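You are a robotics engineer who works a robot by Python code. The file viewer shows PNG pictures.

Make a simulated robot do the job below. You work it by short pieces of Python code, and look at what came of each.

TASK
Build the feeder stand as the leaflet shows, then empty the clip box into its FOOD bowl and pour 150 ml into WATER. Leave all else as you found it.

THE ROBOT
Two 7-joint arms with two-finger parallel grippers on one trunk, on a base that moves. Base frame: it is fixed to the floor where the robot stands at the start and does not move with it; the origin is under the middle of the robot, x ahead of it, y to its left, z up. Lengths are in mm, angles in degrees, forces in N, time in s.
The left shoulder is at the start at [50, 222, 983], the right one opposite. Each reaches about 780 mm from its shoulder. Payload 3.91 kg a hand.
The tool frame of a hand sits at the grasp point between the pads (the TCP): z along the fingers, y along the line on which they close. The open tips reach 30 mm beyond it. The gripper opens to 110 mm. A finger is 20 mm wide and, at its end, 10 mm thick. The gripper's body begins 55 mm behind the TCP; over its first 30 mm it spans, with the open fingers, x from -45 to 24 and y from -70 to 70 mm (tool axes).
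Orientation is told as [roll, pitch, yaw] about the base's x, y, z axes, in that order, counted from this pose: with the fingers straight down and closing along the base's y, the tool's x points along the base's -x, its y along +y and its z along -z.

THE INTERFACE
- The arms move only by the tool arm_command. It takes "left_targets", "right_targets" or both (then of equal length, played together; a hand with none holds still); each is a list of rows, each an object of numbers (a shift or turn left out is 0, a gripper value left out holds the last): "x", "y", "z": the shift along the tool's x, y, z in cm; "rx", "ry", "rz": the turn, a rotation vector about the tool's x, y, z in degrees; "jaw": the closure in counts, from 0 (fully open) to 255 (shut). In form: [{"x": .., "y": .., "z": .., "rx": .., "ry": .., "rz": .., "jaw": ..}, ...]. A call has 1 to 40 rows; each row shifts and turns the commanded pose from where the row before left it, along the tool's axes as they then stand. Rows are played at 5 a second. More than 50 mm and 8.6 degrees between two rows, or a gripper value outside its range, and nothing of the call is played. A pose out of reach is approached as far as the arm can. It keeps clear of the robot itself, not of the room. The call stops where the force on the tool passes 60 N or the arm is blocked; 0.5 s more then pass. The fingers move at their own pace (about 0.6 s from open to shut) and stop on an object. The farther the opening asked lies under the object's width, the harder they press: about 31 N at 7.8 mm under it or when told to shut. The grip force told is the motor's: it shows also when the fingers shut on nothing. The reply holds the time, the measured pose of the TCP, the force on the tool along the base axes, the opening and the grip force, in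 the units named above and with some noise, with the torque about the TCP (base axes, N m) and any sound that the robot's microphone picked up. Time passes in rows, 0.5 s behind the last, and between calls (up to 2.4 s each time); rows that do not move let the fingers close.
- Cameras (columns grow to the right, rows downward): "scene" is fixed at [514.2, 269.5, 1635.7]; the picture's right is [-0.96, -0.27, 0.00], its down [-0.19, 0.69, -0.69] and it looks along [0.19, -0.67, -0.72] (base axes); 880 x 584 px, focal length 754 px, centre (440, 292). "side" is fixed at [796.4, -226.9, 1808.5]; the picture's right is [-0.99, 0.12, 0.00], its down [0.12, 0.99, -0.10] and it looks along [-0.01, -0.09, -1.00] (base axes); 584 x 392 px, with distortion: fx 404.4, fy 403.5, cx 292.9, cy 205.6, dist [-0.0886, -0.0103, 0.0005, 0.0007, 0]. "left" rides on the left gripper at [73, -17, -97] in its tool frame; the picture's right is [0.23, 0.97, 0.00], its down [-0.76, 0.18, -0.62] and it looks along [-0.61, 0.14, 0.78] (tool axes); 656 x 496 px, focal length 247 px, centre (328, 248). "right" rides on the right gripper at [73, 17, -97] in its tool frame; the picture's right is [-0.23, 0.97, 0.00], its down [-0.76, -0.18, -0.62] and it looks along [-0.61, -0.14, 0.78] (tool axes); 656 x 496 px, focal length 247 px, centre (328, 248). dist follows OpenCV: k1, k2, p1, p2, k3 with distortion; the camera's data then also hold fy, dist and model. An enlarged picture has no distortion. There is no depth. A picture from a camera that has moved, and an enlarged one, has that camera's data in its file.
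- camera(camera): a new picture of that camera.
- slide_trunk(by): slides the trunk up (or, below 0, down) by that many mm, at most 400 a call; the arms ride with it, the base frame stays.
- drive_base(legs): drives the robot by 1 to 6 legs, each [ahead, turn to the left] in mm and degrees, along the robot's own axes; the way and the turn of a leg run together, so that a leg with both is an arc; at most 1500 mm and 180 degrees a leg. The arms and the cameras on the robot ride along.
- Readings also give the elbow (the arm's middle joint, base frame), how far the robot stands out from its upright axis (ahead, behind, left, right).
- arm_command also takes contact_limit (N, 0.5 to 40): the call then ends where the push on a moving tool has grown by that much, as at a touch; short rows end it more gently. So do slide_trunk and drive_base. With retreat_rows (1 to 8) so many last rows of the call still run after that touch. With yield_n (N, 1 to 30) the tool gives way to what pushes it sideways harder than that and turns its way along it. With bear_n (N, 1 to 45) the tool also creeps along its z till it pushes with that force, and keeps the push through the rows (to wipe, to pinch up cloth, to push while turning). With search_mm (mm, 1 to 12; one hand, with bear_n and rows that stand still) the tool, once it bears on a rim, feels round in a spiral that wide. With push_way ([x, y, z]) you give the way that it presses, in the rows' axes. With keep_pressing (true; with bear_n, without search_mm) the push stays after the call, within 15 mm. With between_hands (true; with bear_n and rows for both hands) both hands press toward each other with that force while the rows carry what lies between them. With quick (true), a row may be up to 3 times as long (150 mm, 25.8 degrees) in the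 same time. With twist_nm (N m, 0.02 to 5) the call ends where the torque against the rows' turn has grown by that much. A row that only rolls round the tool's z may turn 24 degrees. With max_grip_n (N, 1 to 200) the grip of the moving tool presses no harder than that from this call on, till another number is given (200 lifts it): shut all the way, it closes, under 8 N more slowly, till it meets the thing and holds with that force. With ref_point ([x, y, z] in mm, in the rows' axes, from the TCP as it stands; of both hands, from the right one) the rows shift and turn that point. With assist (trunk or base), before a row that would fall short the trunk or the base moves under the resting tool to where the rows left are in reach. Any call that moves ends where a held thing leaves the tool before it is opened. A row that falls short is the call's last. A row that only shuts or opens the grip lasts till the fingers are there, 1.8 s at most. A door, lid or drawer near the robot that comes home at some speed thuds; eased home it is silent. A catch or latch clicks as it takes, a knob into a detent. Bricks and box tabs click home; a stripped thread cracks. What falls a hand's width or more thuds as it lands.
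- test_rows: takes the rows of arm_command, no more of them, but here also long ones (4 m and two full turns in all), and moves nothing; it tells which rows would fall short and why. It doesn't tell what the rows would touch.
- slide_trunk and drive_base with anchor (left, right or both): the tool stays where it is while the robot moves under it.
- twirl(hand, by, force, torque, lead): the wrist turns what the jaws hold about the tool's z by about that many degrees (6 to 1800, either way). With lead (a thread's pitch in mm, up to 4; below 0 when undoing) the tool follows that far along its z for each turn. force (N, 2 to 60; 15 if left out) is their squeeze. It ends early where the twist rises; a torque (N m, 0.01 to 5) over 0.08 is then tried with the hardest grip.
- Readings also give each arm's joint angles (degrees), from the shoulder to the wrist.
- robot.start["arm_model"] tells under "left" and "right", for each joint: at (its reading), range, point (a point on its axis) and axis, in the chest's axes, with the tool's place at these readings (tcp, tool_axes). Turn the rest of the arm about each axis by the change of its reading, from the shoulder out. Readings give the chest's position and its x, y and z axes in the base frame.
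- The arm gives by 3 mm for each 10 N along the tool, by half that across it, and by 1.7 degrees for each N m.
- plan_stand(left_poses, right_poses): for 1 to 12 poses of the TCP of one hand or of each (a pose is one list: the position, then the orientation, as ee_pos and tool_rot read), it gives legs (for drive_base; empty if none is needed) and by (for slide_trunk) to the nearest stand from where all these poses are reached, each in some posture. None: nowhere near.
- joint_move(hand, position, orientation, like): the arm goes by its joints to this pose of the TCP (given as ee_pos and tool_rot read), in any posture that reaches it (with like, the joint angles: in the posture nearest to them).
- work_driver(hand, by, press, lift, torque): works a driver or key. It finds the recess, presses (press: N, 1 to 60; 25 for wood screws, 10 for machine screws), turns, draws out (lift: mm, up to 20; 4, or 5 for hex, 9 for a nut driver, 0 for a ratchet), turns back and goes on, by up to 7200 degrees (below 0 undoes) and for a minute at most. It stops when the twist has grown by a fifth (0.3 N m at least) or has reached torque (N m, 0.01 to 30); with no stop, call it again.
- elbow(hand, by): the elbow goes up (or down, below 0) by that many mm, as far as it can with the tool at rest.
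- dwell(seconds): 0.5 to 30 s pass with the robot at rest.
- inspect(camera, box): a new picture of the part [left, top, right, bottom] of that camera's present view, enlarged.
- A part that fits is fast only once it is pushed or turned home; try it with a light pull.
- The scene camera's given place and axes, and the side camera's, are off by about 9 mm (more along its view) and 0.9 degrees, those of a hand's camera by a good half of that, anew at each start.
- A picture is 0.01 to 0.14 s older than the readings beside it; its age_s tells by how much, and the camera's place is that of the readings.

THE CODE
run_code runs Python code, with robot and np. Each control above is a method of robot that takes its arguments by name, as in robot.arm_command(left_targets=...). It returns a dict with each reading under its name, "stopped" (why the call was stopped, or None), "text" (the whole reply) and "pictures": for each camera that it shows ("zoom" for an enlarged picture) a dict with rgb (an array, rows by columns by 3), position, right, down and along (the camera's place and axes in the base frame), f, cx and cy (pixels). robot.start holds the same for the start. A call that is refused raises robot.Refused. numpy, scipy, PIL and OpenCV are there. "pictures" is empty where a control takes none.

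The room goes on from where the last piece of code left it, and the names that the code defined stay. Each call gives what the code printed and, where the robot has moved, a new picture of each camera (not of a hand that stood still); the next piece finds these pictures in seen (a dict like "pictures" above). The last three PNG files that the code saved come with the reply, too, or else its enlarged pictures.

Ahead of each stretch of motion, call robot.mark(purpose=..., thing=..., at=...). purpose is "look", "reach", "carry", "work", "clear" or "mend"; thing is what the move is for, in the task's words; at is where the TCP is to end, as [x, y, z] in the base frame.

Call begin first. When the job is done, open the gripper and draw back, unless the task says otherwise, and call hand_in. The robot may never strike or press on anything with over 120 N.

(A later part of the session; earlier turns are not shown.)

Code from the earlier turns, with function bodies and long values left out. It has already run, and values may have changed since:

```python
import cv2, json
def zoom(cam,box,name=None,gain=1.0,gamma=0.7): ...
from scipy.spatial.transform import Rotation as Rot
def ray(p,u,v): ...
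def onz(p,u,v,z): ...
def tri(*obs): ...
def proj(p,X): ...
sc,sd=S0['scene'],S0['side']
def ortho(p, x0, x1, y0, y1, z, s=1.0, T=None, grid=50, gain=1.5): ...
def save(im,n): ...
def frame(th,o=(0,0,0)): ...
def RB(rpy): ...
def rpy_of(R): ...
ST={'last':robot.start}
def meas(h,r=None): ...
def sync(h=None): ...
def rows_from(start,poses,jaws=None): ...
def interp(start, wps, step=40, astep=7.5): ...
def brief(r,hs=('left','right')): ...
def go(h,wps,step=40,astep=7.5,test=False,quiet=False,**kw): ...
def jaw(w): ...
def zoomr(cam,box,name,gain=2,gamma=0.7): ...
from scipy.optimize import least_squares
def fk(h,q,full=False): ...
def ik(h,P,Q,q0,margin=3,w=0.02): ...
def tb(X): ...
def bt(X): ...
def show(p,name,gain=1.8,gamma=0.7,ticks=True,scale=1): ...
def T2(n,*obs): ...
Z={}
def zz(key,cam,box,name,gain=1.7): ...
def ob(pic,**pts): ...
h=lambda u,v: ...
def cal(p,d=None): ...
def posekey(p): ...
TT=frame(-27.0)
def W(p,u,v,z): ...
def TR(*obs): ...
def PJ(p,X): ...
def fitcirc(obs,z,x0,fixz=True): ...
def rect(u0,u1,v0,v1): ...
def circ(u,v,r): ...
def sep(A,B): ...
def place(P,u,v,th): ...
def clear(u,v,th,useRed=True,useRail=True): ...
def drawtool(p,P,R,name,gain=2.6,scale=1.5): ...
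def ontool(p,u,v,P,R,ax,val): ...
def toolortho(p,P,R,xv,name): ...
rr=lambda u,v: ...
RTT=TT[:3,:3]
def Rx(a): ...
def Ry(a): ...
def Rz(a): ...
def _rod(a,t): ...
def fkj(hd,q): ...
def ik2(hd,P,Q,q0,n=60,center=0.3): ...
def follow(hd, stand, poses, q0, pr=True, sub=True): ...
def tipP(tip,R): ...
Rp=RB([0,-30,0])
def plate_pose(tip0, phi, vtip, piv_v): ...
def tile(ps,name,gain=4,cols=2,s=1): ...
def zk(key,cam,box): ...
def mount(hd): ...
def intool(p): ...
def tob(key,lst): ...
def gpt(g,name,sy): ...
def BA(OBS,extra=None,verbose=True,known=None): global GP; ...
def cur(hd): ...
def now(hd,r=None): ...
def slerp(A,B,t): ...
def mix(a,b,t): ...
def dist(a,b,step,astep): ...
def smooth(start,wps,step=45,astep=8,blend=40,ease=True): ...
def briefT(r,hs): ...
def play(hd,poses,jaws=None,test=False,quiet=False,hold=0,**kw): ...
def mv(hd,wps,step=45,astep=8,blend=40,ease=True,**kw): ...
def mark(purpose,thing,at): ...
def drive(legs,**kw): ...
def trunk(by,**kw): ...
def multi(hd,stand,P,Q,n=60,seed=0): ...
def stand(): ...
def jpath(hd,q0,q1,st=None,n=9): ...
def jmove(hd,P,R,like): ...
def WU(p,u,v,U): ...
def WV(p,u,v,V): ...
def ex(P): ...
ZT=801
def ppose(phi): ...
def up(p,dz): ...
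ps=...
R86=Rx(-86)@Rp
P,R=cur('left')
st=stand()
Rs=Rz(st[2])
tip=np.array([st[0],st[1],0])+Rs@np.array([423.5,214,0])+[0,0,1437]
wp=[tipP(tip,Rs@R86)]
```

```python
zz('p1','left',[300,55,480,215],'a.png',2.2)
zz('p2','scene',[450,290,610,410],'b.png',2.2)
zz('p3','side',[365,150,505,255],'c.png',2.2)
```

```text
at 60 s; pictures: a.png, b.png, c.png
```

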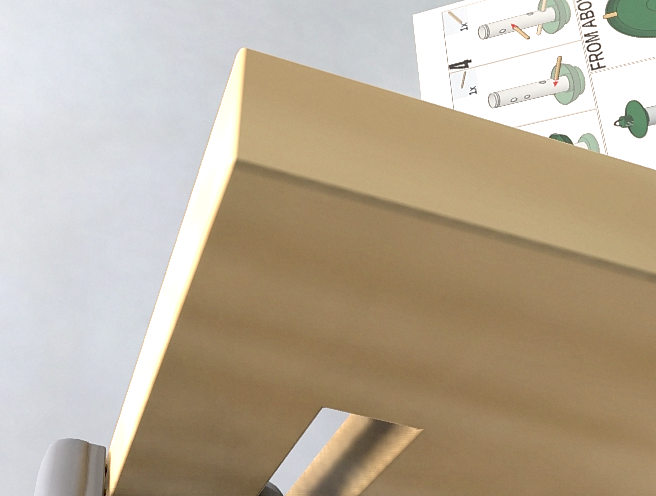

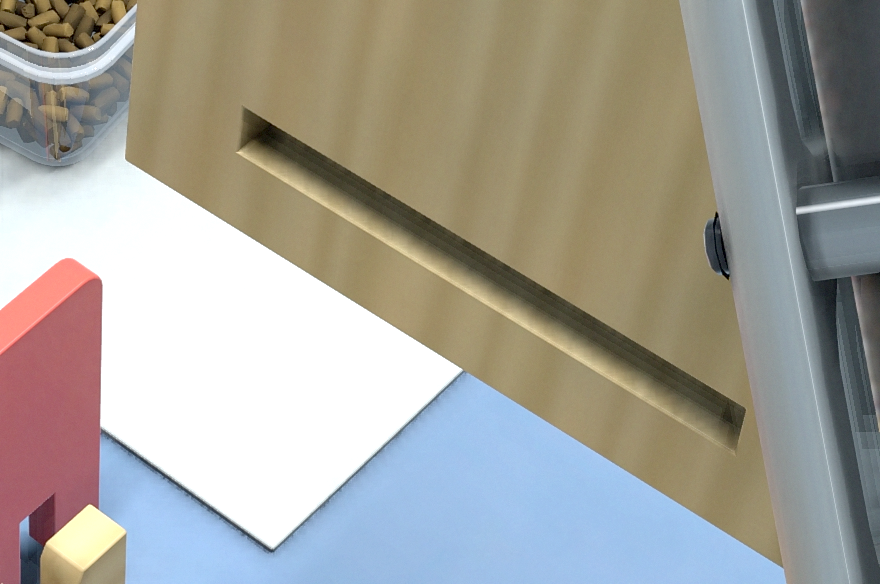

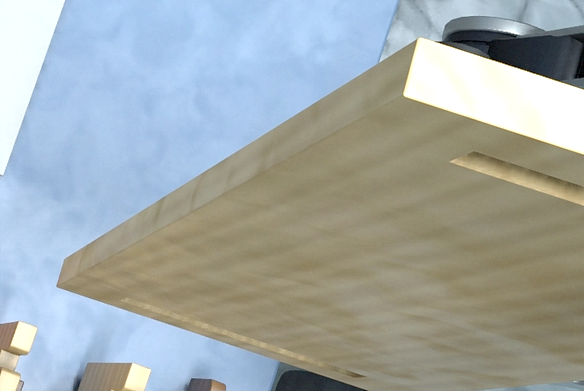

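```python
def fitpose(obs,P0,R0_,pr=True,prior=None):
    # obs: (pic,(u,v),model point); pose in the table frame
    def f(x):
        R=Rot.from_rotvec(x[3:]/100).as_matrix()@R0_;res=[]
        for p,uv,X in obs:
            Xw=P0+x[:3]+R@np.array(X,float);c=cal(p)
            d=np.linalg.norm(RTT@Xw-c['position']);s=np.hypot(1.3,0.4*c['f']/d)
            res.append((PJ(p,Xw)[0]-uv)/s)
        if prior is not None: res.append(prior(P0+x[:3],R))
        return np.concatenate(res)
    s=least_squares(f,np.zeros(6));R=Rot.from_rotvec(s.x[3:]/100).as_matrix()@R0_
    if pr: print('fit',P0+s.x[:3],np.round(Rot.from_matrix(R).as_euler('xyz',degrees=True),2).tolist(),'res',np.round(s.fun,1))
    return P0+s.x[:3],R
H=17.7
obs=[(Z['p1'],(244,47),(-90,-200,0)),(Z['p1'],(238,161),(-90,-200,H)),(Z['p1'],(322,406),(-60.5,-178.3,H)),(Z['p1'],(424,428),(-60.5,-165.4,H)),
(Z['p2'],(125,160),(90,200,H)),(Z['p2'],(237,152),(60.5,178.3,H)),(Z['p2'],(243,106),(60.5,165.4,H)),(Z['p2'],(736,454),(-60.5,178.3,H)),(Z['p2'],(746,409),(-60.5,165.4,H)),
(Z['p3'],(417,37),(90,-200,0)),(Z['p3'],(403,96),(90,-200,H)),(Z['p3'],(56,287),(90,200,H)),(Z['p3'],(65,259),(90,200,0)),(Z['p3'],(475,151),(60.5,-178.3,H)),(Z['p3'],(450,162),(60.5,-165.4,H))]
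Pb,Rb=fitpose(obs,np.array([600,40,1240.]),Rx(-86))
Pt,Rt=cur('left')
rel=(Rb.T@(Pt-Pb),Rb.T@Rt);print('tool in plate',rel[0],rpy_of(rel[1]),'tip',rel[0]+30*rel[1][:,2])
def lay(phi,pv,dz=0,uc=606):
    R=Rx(-phi);Pp=np.array([uc,pv,ZT+dz])-R@np.array([0,200,0]);return (Pp+R@rel[0],R@rel[1])
```

```text
fit [ 599.6   39.6 1246. ] [-86.2, 0.36, 1.25] res [-0.3 -5.3 -1.6 -0.2 -0.   0.1 -2.6 -0.2  0.6 -0.4  1.4  0.8  0.9  1.5
 -2.6  1.7 -2.   1.9 -0.  -1.8 -2.2  1.7 -1.2 -2.1 -0.5 -4.9 -2.1  2.5
 -1.4  1.8]
tool in plate [ -24.3 -190.1   32.2] [  0.5 -30.5  -0.3] tip [  -9.  -189.9    6.4]
at 60 s; pictures: none, as the robot has not moved
```

```python
qL=ST['last']['left_joint angles'];st=stand()
lays=[lay(86,34,100),lay(86,34),lay(60,38),lay(30,48),lay(0,60)]
def down(yaw,pitch=0): return RB([0,pitch,yaw])
nxt=[tipP([590,-300,1000],Rp),(np.array([607,100,1050.]),down(-60)),(np.array([607,213,945.]),down(-90)),(np.array([607,213,1110.]),down(-90)),(np.array([606,32,1100.]),down(0)),(np.array([606,32,937.]),down(0)),(np.array([606,32,1030.]),down(0)),(np.array([677,213,1030.]),down(90)),(np.array([677,213,945.]),down(90)),(np.array([677,213,1110.]),down(90)),(np.array([606,-100,1110.]),down(20)),(np.array([606,-312,937.]),down(0))]
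for zc in (1060,1130):
    print(zc);follow('left',(st[0],st[1],st[2],zc),lays+nxt,qL)
```

```text
1060
0 P [ 581.7   38.9 1292.4] e 0.0 m 25 q [109  72 -62 101 139 -51  66] el [ 308.  309. 1103.]
1 P [ 581.7   38.9 1192.4] e 0.0 m 16 q [ 91  83 -61 114 148 -40  49] el [ 260.  323. 1071.]
2 P [ 581.7 -129.1 1154.9] e 0.0 m 23 q [110  54 -74 121  98 -49  95] el [ 388.  262. 1131.]
3 P [ 581.7 -273.7 1023.9] e 0.0 m 33 q [114  15 -92 111  77 -63 112] el [ 482.   96. 1179.]
4 P [ 581.7 -330.1  833.2] e 0.0 m 8 q [  98  -15 -108   87   68  -77  106] el [ 501.  -59. 1091.]
5 P [ 575. -300. 1026.] e 0.0 m 18 q [118  -5 -90  91  88 -89  95] el [ 479.  -11. 1197.]
6 P [ 607.  100. 1050.] e 0.0 m 10 q [ 121   53 -100   92  110 -105  -21] el [ 379.  258. 1160.]
7 P [607. 213. 945.] e 0.0 m 20 q [ 113   67 -106   91   99  -95  -69] el [ 333.  299. 1107.]
8 P [ 607.  213. 1110.] e 0.0 m 5 q [ 138   54 -117   73  112 -110  -75] el [ 343.  263. 1194.]
9 P [ 606.   32. 1100.] e 0.0 m 19 q [ 141   37 -121   87  128  -96   39] el [ 376.  200. 1246.]
10 P [606.  32. 937.] e 0.0 m 25 q [ 124   45 -122  103  112  -79   48] el [ 403.  231. 1176.]
11 P [ 606.   32. 1030.] e 0.0 m 24 q [ 131   43 -116   96  119  -91   45] el [ 391.  224. 1204.]
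12 P [ 677.  213. 1030.] e 0.0 m 18 q [ 126   47 -123   63  114  -97   99] el [ 392.  238. 1179.]
13 P [677. 213. 945.] e 0.0 m 27 q [ 117   52 -120   71  108  -88  102] el [ 392.  256. 1141.]
14 P [ 677.  213. 1110.] e 0.0 m 8 q [ 130   39 -121   48  115 -107   93] el [ 404.  209. 1208.]
15 P [ 606. -100. 1110.] e 0.0 m 18 q [ 133   21 -107   80  129  -97   74] el [ 427.  121. 1251.]
16 P [ 606. -312.  937.] e 0.0 m 10 q [ 111  -13 -106   63  118  -82   69] el [ 489.  -50. 1157.]
1130
0 P [ 581.7   38.9 1292.4] e 0.0 m 19 q [ 98  80 -63 111 145 -43  55] el [ 274.  321. 1149.]
1 P [ 581.7   38.9 1192.4] e 0.0 m 5 q [ 82  89 -66 120 159 -34  29] el [ 234.  326. 1135.]
2 P [ 581.7 -129.1 1154.9] e 0.0 m 15 q [101  57 -78 129  85 -42  99] el [ 383.  273. 1169.]
3 P [ 581.7 -273.7 1023.9] e 0.0 m 29 q [103  15 -94 115  63 -64 116] el [ 501.   94. 1193.]
4 P [ 581.7 -330.1  833.2] e 0.0 m 8 q [  84  -15 -110   82   55  -78  106] el [ 500.  -59. 1092.]
5 P [ 575. -300. 1026.] e 0.0 m 17 q [105  -6 -92  95  75 -90  99] el [ 502.  -13. 1208.]
6 P [ 607.  100. 1050.] e 0.0 m 16 q [110  57 -95  99 102 -99 -19] el [ 380.  271. 1189.]
7 P [607. 213. 945.] e 0.0 m 27 q [  99   69 -101   93   93  -88  -68] el [ 333.  303. 1146.]
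8 P [ 607.  213. 1110.] e 0.0 m 8 q [ 123   62 -104   84  104 -107  -70] el [ 342.  287. 1211.]
9 P [ 606.   32. 1100.] e 0.0 m 22 q [ 129   44 -113   96  118  -93   46] el [ 393.  226. 1268.]
10 P [606.  32. 937.] e 0.0 m 29 q [ 111   46 -118  105  101  -75   52] el [ 418.  238. 1200.]
11 P [ 606.   32. 1030.] e 0.0 m 29 q [ 120   47 -113  102  110  -86   49] el [ 404.  237. 1233.]
12 P [ 677.  213. 1030.] e 0.0 m 25 q [ 118   52 -119   70  108  -90  102] el [ 392.  256. 1214.]
13 P [677. 213. 945.] e 0.0 m 30 q [ 107   54 -117   73  104  -81  104] el [ 396.  263. 1178.]
14 P [ 677.  213. 1110.] e 0.0 m 14 q [ 123   47 -115   62  109 -101   99] el [ 396.  240. 1241.]
15 P [ 606. -100. 1110.] e 0.0 m 23 q [ 124   25 -104   90  120  -92   80] el [ 448.  141. 1281.]
16 P [ 606. -312.  937.] e 0.0 m 10 q [ 101  -13 -106   65  107  -79   72] el [ 502.  -48. 1178.]
at 60 s; pictures: none, as the robot has not moved
```

```python
mark('carry','base plate',lay(0,60)[0])
r=trunk(-140)
def pv(phi): return 60-26*np.sin(np.radians(phi))
ps=smooth(cur('left'),[lay(86,34,55),lay(86,34,12)],step=25)[0]
arc=[lay(a,pv(a),dz) for a,dz in ((85,6),(83,3),(80,1.5),(76,1),(72,1),(68,.7),(64,.5),(60,0),(56,0),(52,0),(48,0),(44,0),(40,0),(36,0),(32,0),(28,0),(24,0),(20,0),(17,0),(15,0))]
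if play('left',ps+arc+[lay(8,pv(8)),lay(0,60)],test=True): r=play('left',ps+arc[:8],hold=2)
```

```text
left P [ 574.6   57.9 1298.7] tip [ 590.3   32.4 1296.9] rpy [-86.5  -2.   31.6] F [-0.5  0.2 -7.7] T [0.07, 0.19, 0.0] w 21.8 g 30.6 el [ 296.9  310.5 1103.2] q [109.5, 74.2, -61.6, 100.1, 140.1, -53.5, 65.7]
right P [ 485.  -568.2 1125. ] tip [ 495.3 -568.  1096.8] rpy [ -0.2 -20.1   1.8] F [0.2 0.  0.5] T [-0.0, 0.02, -0.04] w 109.3 g 0.0 el [ 259.9 -711.4 1107.7] q [166.4, 83.9, -115.2, 116.4, 109.6, -114.9, 35.5]
  stopped: None | t 62.2 | base [ 174.  -195.3 1061.9] 1.7 {}
test 27 every row is in reach
left P [ 583.7 -129.  1155.7] tip [ 599.  -151.3 1142.8] rpy [-63.7 -14.6  27.4] F [-0.4 -0.2 -4.9] T [-0.27, 0.33, 0.03] w 21.8 g 30.7 el [ 379.9  262.8 1143. ] q [115.1, 54.4, -79.9, 120.7, 100.4, -45.4, 94.0]
  stopped: None | t 65.3 | base [ 174.  -195.3 1056.8] 1.7 {}
at 65 s; pictures: scene, right, left, side
```

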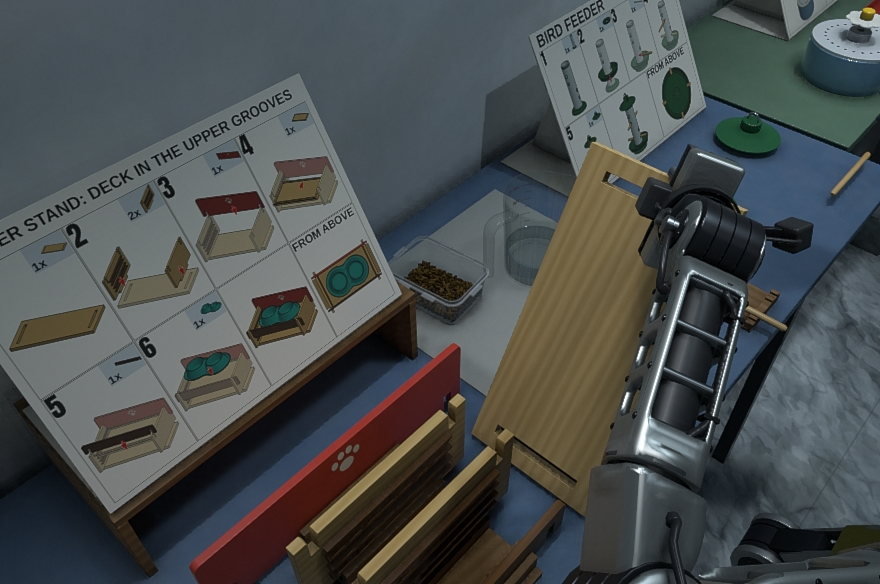

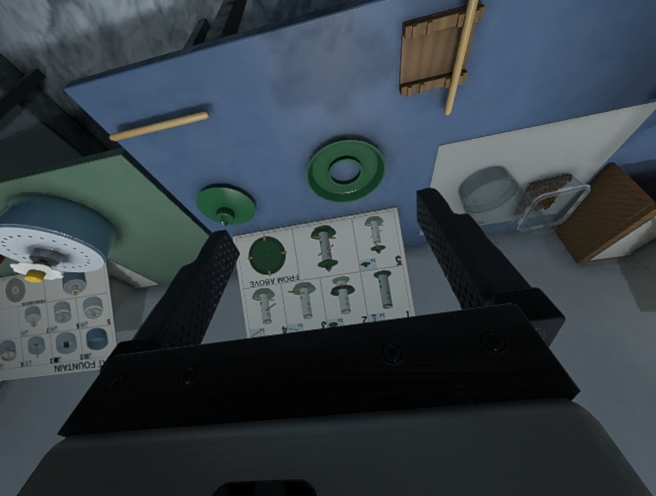

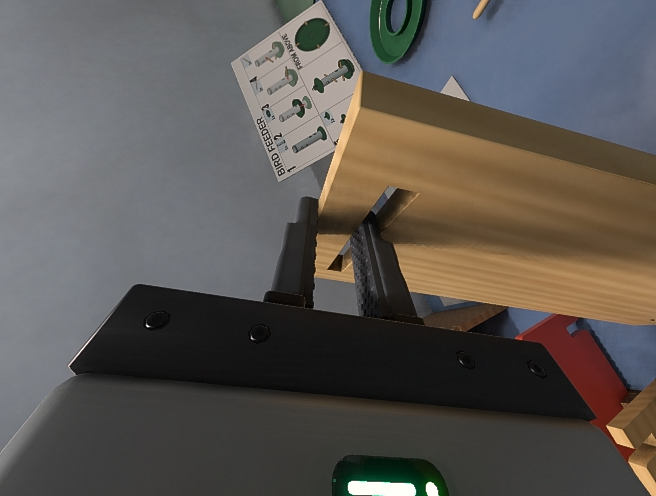

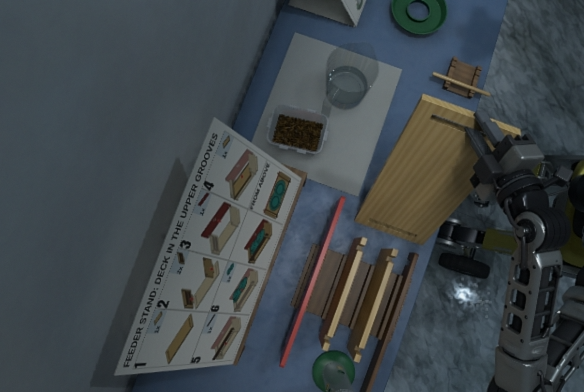

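```python
arc=[lay(a,pv(a),0,605) for a in (58,54,50,46,42,38,34,30,26,22,18,14,11,9,8)]
r=play('left',arc,hold=2)
zz('p4','side',[340,55,490,260],'a.png',1.8)
```

```text
left P [ 581.9 -322.1  886.2] tip [ 597.1 -325.   860.5] rpy [ -7.3 -30.2   3.7] F [0.5 2.3 0.6] T [0.71, -0.1, 0.03] w 23.2 g 31.4 el [ 491.1  -36.7 1154.8] q [111.6, -10.7, -109.5, 94.5, 77.3, -67.1, 110.6]
  stopped: None | t 68.8 | base [ 174.  -195.3 1057. ] 1.7 {}
at 69 s; pictures: scene, left, side, a.png
```

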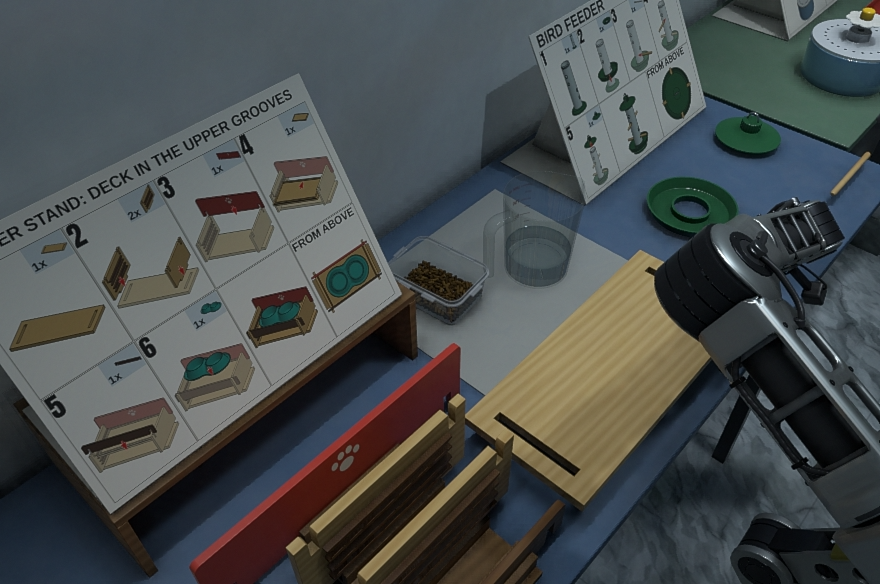

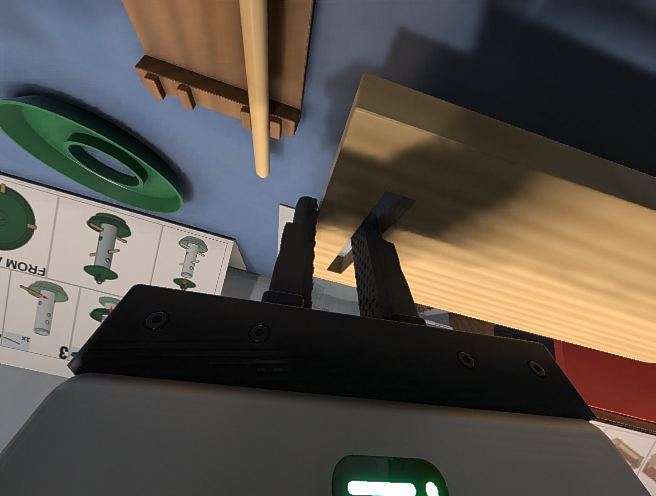

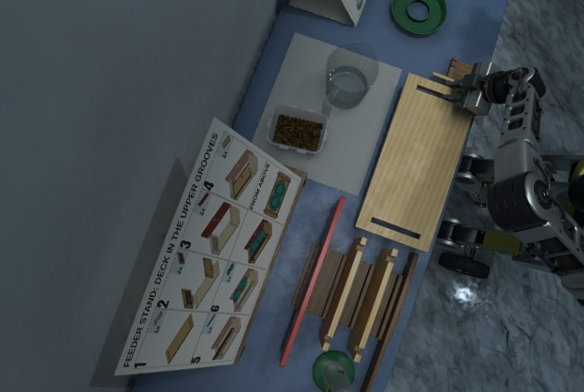

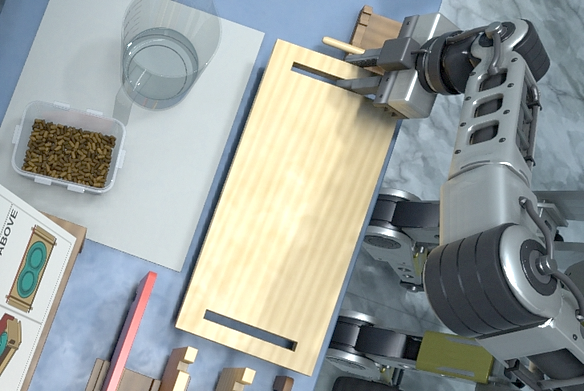

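```python
zz('p5','scene',[455,385,615,520],'a.png',1.8)
zz('p6','side',[345,200,445,265],'b.png',1.8)
zz('p7','left',[300,55,656,380],'c.png',1.8)
```

```text
at 69 s; pictures: a.png, b.png, c.png
```

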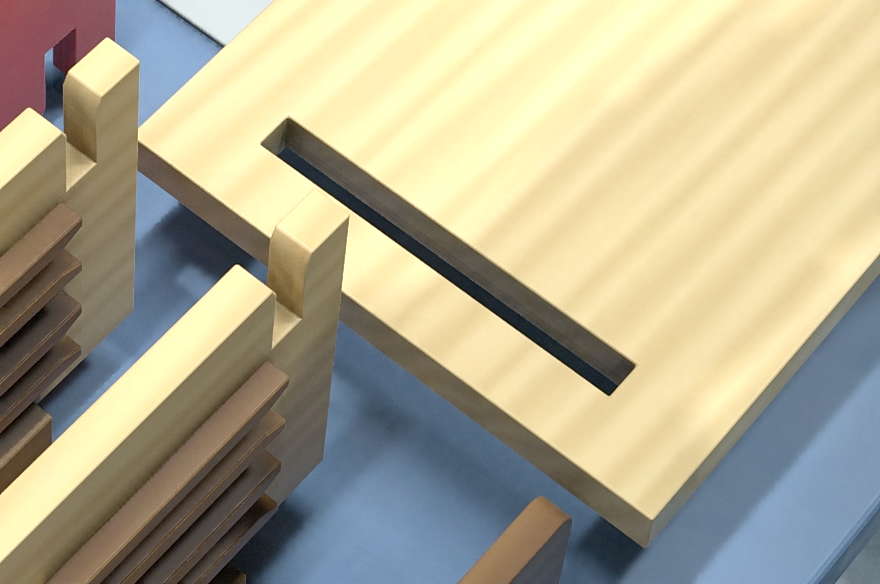

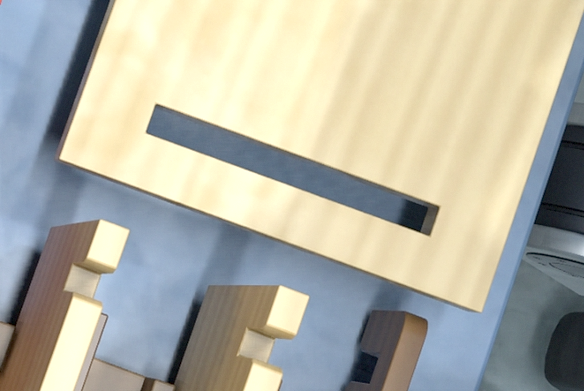

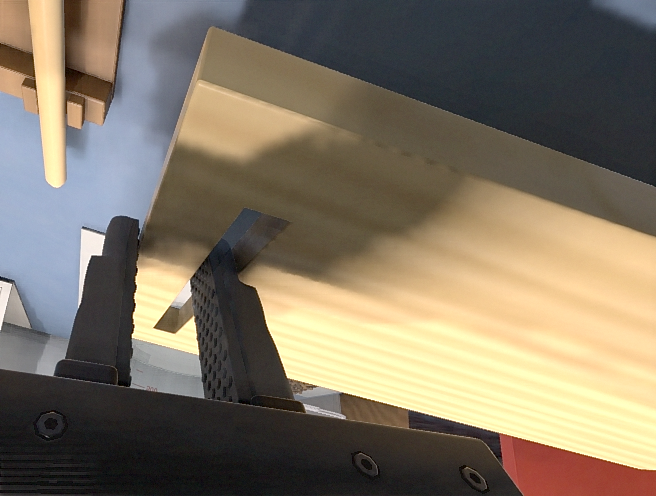

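```python
obs=[(Z['p5'],(653,518),(-90,200,H)),(Z['p5'],(646,548),(-90,200,0)),(Z['p5'],(611,396),(-60.5,178.3,H)),(Z['p5'],(636,366),(-60.5,165.4,H)),(Z['p5'],(261,145),(60.5,178.3,H)),(Z['p5'],(288,117),(60.5,165.4,H)),
(Z['p6'],(60,159),(90,200,H)),(Z['p6'],(481,311),(-90,200,H)),(Z['p6'],(146,133),(60.5,178.3,H)),(Z['p6'],(156,103),(60.5,165.4,H)),(Z['p6'],(430,236),(-60.5,178.3,H)),(Z['p6'],(439,207),(-60.5,165.4,H)),
(Z['p7'],(212,26),(-90,-200,0)),(Z['p7'],(197,80),(-90,-200,H)),(Z['p7'],(245,207),(-60.5,-178.3,H)),(Z['p7'],(290,222),(-60.5,-165.4,H)),(Z['p7'],(153,328),(60.5,-178.3,H)),(Z['p7'],(175,333),(60.5,-165.4,H)),(Z['p4'],(277,39),(90,-200,H))]
Pb,Rb=fitpose(obs,np.array([605,-140,830.]),Rx(-6))
for c in [(-90,200,0),(90,200,0),(-90,-200,0),(90,-200,0)]: print(Pb+Rb@np.array(c))
Pt,Rt=now('left');print('tip in plate',Rb.T@(Pt+30*Rt[:,2]-Pb),rpy_of(Rb.T@Rt))
r=robot.dwell(seconds=1);briefT(r,('left',));print(r['text'])
```

```text
fit [ 604.3 -135.5  850.6] [-0.89, 0.78, 0.19] res [ 0.2  0.3 -0.   2.  -1.2 -0.3  0.5 -1.3 -1.4 -0.2 -0.4 -0.3 -1.1  0.5
  1.1  1.5 -0.7  0.8 -0.5  0.9 -0.1  0.7  0.6 -0.  -0.6 -3.6 -0.8  1.
 -1.6  0.9 -0.8  0.6 -0.5 -0.2 -0.3  0.4 -0.2 -0.6]
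[513.6  64.2 848.7]
[693.6  64.8 846.3]
[ 515.  -335.8  855. ]
[ 695.  -335.2  852.5]
tip in plate [  -8.  -189.6    6.8] [ -6.3 -31.    3. ]
left P [ 581.7 -322.2  886.3] tip [ 596.9 -325.1  860.6] rpy [ -7.3 -30.2   3.6] F [0.4 2.1 0.7] T [0.74, -0.07, 0.02] w 23.2 g 31.2 el [ 491.1  -36.7 1154.8] q [111.6, -10.6, -109.5, 94.6, 77.3, -67.1, 110.6]
  stopped: None | t 69.8 | base [ 174.  -195.3 1056.9] 1.7 {}
clock: 69.8
left_ee_pos: [372.0, -551.2, 886.3]
left_tool_rot: [-7.3, -30.2, -23.4]
left_force: [1.3, 1.7, 0.7]
left_mean force: [0.86, 1.64, 0.28]
left_wrist_torque: [0.63, -0.4, 0.02]
left_grip_width: 23.2
left_gripper_force: 31.2
left_joint angles: [111.6, -10.6, -109.5, 94.6, 77.3, -67.1, 110.6]
left_elbow: [420.9, -255.6, 1154.8]
right_ee_pos: [175.4, -727.7, 1124.0]
right_tool_rot: [-0.2, -20.1, -25.2]
right_force: [-0.2, -0.4, 0.2]
right_mean force: [0.09, -0.16, 0.01]
right_wrist_torque: [0.03, 0.01, 0.02]
right_grip_width: 109.3
right_gripper_force: 0.0
right_joint angles: [166.5, 83.3, -115.1, 115.9, 110.0, -115.0, 35.6]
right_elbow: [-89.1, -750.8, 1105.5]
trunk travel left (down, up): [-301.0, 181.0]
robot x, y, heading: [66.4, -253.0, -25.3]
stands out: [427.0, 293.0, 293.0, 578.0]
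chest position: [65.1, -254.2, 1056.9]
chest axes: [[0.9049, -0.4256, 0.0], [0.4256, 0.9049, -0.0001], [0.0, 0.0001, 1.0]]
at 70 s; pictures: scene, side
```

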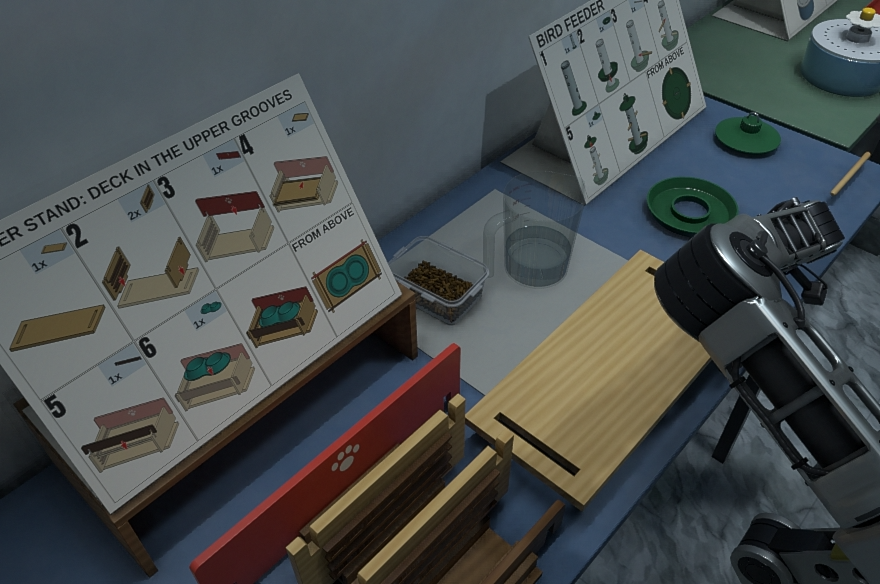

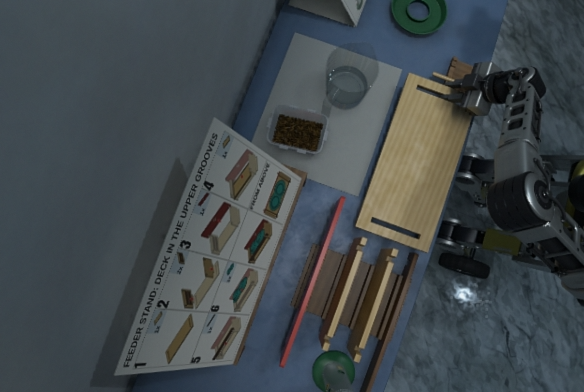

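```python
def stretch(im,lo=1,hi=99):
    im=im.astype(float);a,b=np.percentile(im,lo,axis=(0,1)),np.percentile(im,hi,axis=(0,1));return (np.clip((im-a)/(b-a),0,1)*255).astype(np.uint8)
a=ortho(cal(Z['sd5']),490,700,-355,10,ZT,3,T=TT,grid=0);save(stretch(a),'a.png')
a=ortho(cal(sc),490,700,-355,10,ZT,3,T=TT,grid=0);save(stretch(a,10,99),'b.png')
zz('p8','left',[330,0,656,200],'c.png',5)
```

```text
at 70 s; pictures: a.png, b.png, c.png
```

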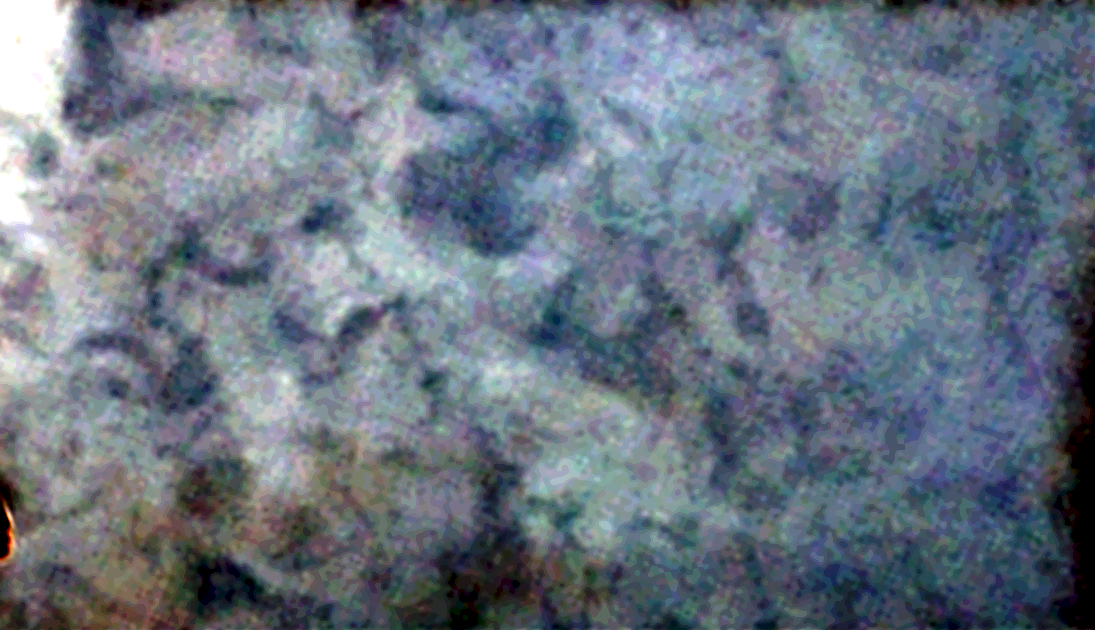

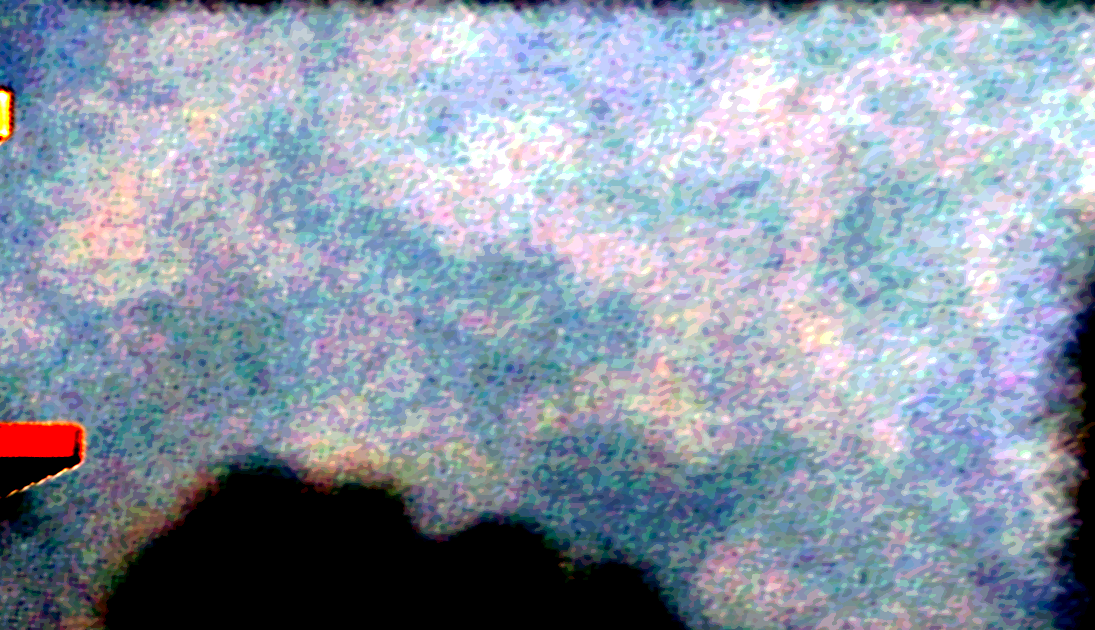

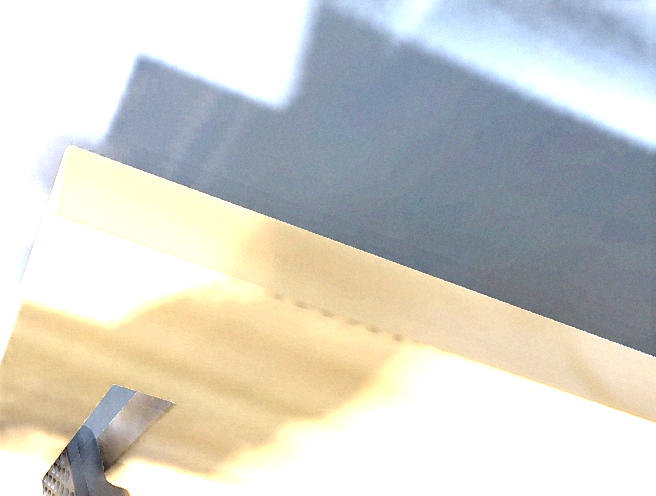

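```python
mark('mend','base plate',lay(86,34)[0])
r=play('left',[lay(a,pv(a),0,605) for a in (9,11,14,17,19,20)],hold=3);print(r.get('left_mean force'))
r=play('left',[lay(a,pv(a),0,605) for a in (22,25,29,32,34,35)],hold=3);print(r.get('left_mean force'))
```

```text
left P [ 583.2 -301.9  962.9] tip [ 598.4 -310.4  938.4] rpy [-21.9 -28.5  10.9] F [-0.1  0.8 -3. ] T [0.17, 0.1, 0.04] w 22.1 g 30.6 el [ 487.3   34.7 1185.3] q [116.1, 3.1, -101.6, 104.7, 77.6, -63.1, 112.5]
  stopped: None | t 71.7 | base [ 174.  -195.3 1058.7] 1.7 {}
[0.3, 1.51, -2.23]
left P [ 581.  -255.7 1051.3] tip [ 596.2 -270.4 1030. ] rpy [-38.8 -24.5  18.8] F [-0.6 -0.6 -3.5] T [-0.12, -0.04, 0.09] w 22.1 g 30.7 el [ 460.4  123.4 1195.3] q [119.0, 21.4, -93.3, 114.2, 80.9, -57.0, 111.7]
  stopped: None | t 73.6 | base [ 174.  -195.3 1060. ] 1.7 {}
[-0.29, 0.34, -4.44]
at 74 s; pictures: scene, left, side
```

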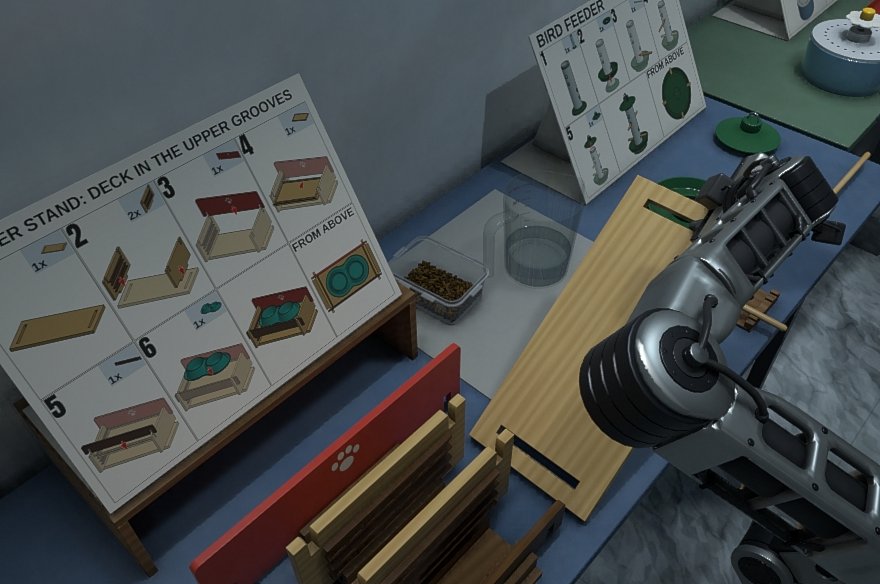

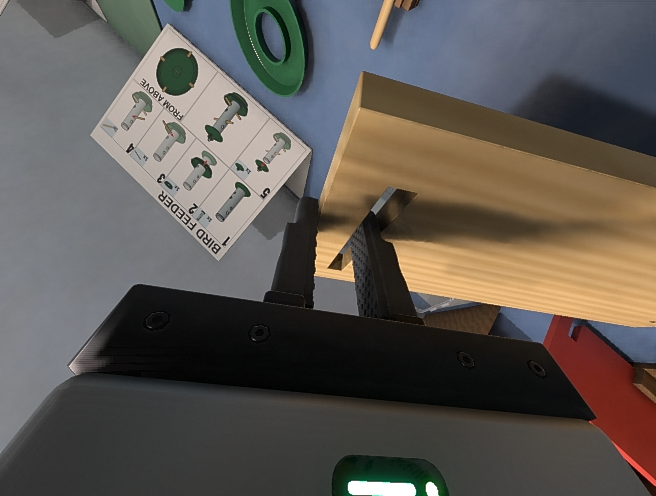

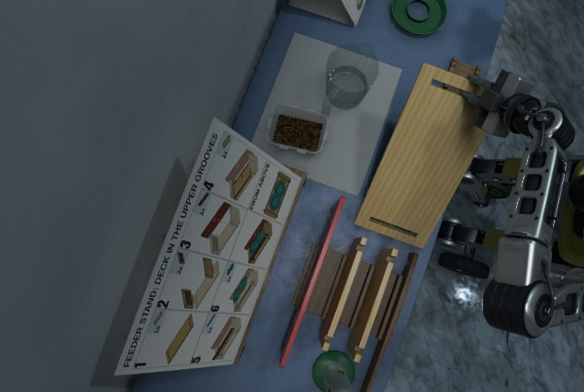

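```python
r=play('left',[lay(a,pv(a),dz,605) for a,dz in ((37,0),(42,0),(47,0),(52,0),(57,0),(62,0),(67,.3),(72,.5),(77,.5),(81,.5),(83,.3),(84,0))],hold=3);print(r.get('left_mean force'))
zz('lf','scene',[300,232,395,318],'a.png',1.7)
zz('lg','side',[255,160,305,222],'b.png',1.7)
```

```text
left P [ 582.3   26.4 1190.1] tip [ 597.6    0.8 1187.1] rpy [-84.3  -3.3  30.5] F [-0.6 -0.6 -8.4] T [0.02, 0.17, 0.01] w 22.1 g 30.8 el [ 264.2  320.9 1076.2] q [94.1, 82.0, -63.6, 115.9, 142.9, -39.7, 53.2]
  stopped: None | t 76.9 | base [ 174.  -195.3 1061.3] 1.7 {}
[-0.41, -0.33, -6.83]
at 77 s; pictures: scene, left, side, a.png, b.png
```

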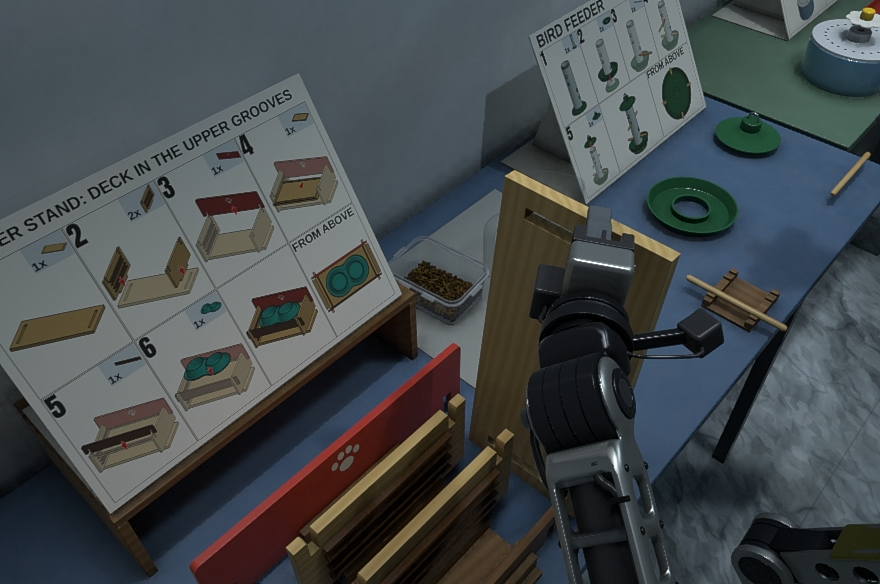

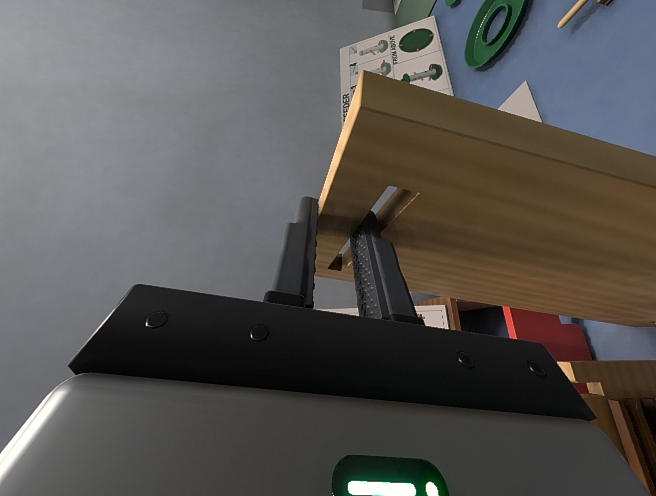

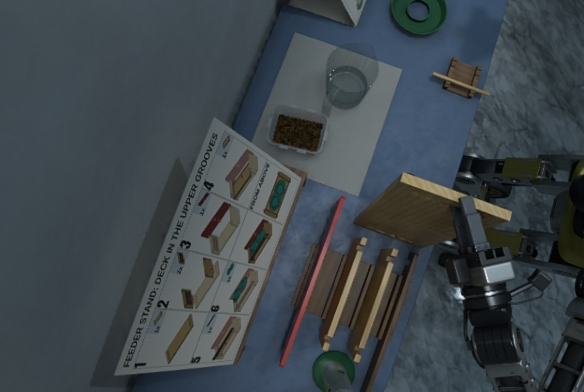

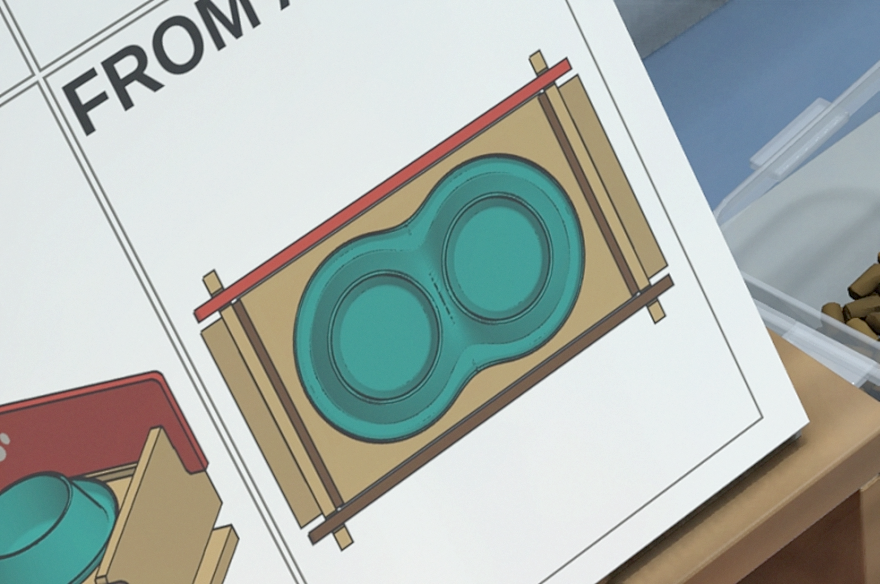

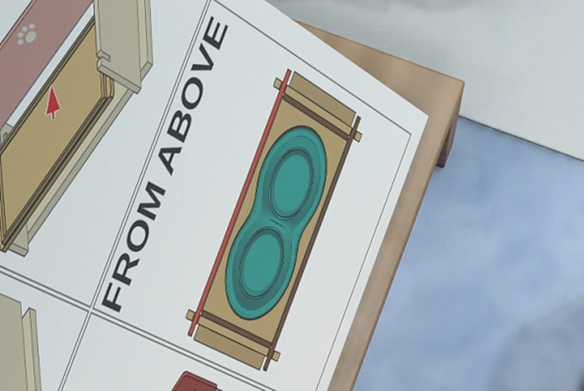

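```python
src=np.float32([[209,272],[535,52],[659,321],[347,548]]);s_=3
dst=np.float32([[-172,-124.5],[172,-124.5],[172,124.5],[-172,124.5]])*s_+[630,420]
Hm=cv2.getPerspectiveTransform(src,np.float32(dst));im=cv2.warpPerspective(Z['lf']['rgb'],Hm,(1260,840),flags=cv2.INTER_CUBIC)
im=(np.clip(im/255*1.9,0,1)**.7*255).astype(np.uint8)
for x in range(-200,201,20): cv2.line(im,(630+x*3,415),(630+x*3,425),(255,0,0),1);cv2.putText(im,str(x),(620+x*3,440),0,.35,(255,0,0))
for y in range(-120,121,20): cv2.line(im,(440,420+y*3),(450,420+y*3),(255,0,0),1);cv2.putText(im,str(y),(452,424+y*3),0,.35,(255,0,0))
save(im,'a.png')
Rv=RB([0,0,0])
mv('right',[(*tipP([590,-300,960],Rv),255,60),tipP([612,-230,870],Rv),tipP([612,-230,803],Rv),tipP([612,-230,870],Rv),tipP([612,-105,870],Rv),tipP([612,-105,803],Rv)],test=True)
```

```text
test 17 every row is in reach
at 77 s; pictures: scene, side, a.png
```

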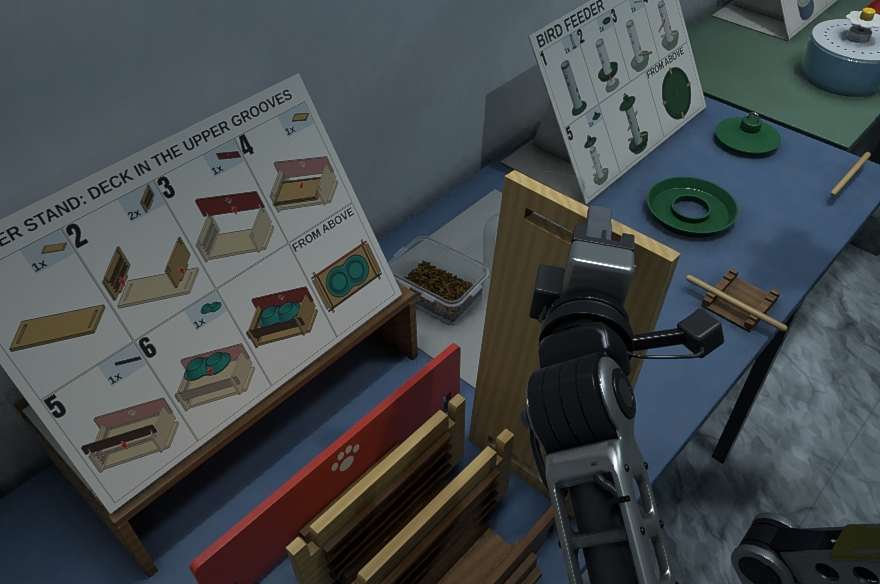

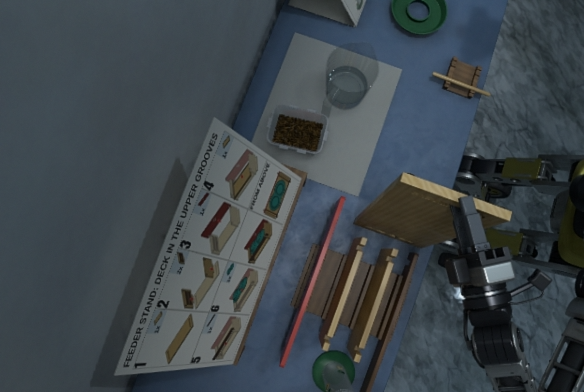

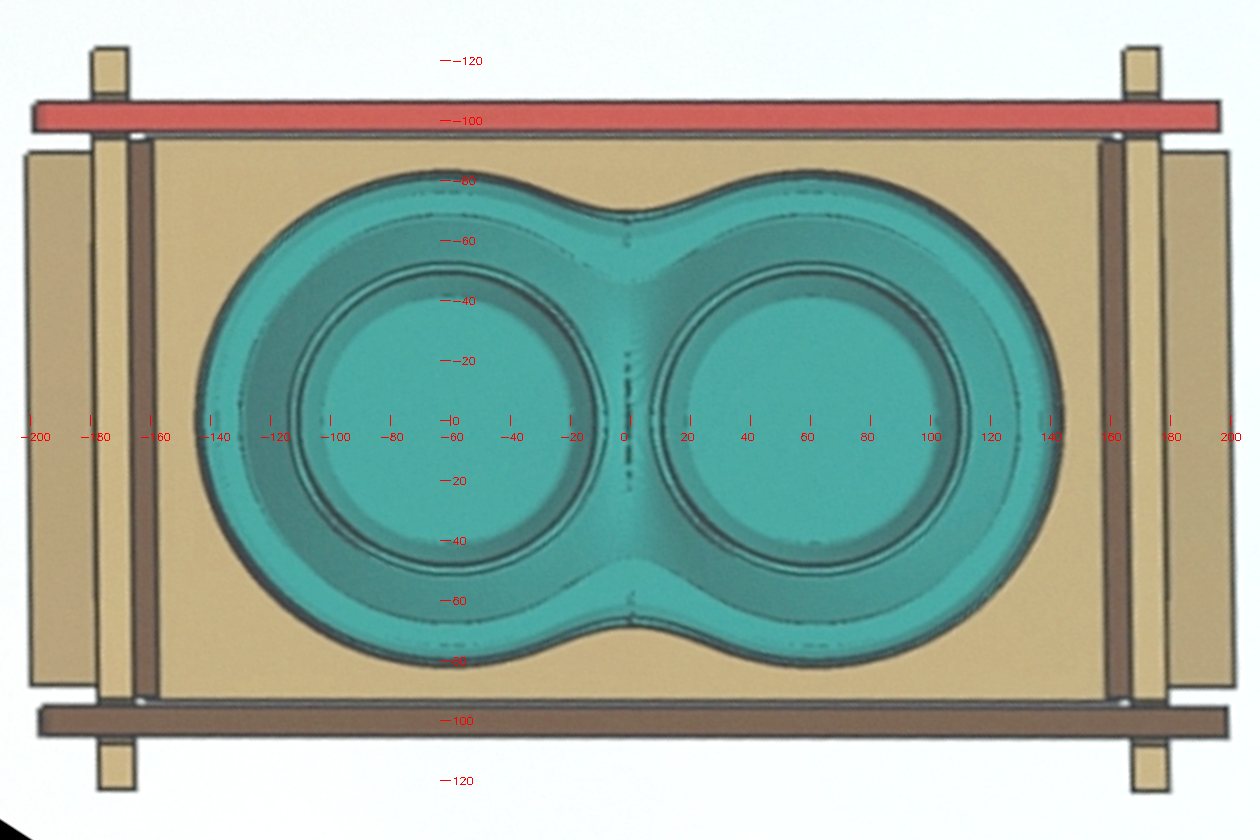

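```python
R90=RB([0,0,90])
wp=[(*tipP([590,-320,970],RB([0,-5,60])),255,70),tipP([612,-227,872],R90)]
if mv('right',wp+[tipP([612,-227,803],R90),tipP([612,-227,872],R90),tipP([612,-106,872],R90),tipP([612,-106,803],R90)],test=True):
    mark('look','double bowl',[612,-227,835])
    r=mv('right',wp)
    zz('inv','right',[130,20,530,320],'a.png',2.2)
    r=mv('right',[tipP([612,-227,797],R90)],step=4,ease=False,contact_limit=2.5)
```

```text
test 18 every row is in reach
right P [ 613.4 -227.4  900.9] tip [ 613.3 -227.5  870.9] rpy [ 0.2  0.1 90.1] F [ 0.1 -0.8 -0.4] T [0.0, 0.0, 0.01] w 0.0 g 23.6 el [ 502.5 -486.5 1158.1] q [111.5, 18.6, -111.3, 94.1, 110.0, -75.4, -19.2]
  stopped: None | t 79.9 | base [ 174.  -195.3 1059.9] 1.7 {}
right P [ 612.9 -226.5  835.5] tip [ 612.8 -226.6  805.5] rpy [ 0.2  0.1 90.1] F [-1.1 -0.5  1.3] T [0.01, -0.0, 0.03] w 0.0 g 23.7 el [ 515.2 -480.6 1123.9] q [104.9, 17.3, -115.5, 94.3, 103.7, -68.7, -17.1]
  stopped: stopped in row 19 (right hand): the force on the tool changed by as much as was asked; the commanded pose now lies on the row's line, as far along as the tool got | t 84.1 | base [ 174.  -195.3 1060. ] 1.7 {}
at 84 s; pictures: scene, right, side, a.png
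```

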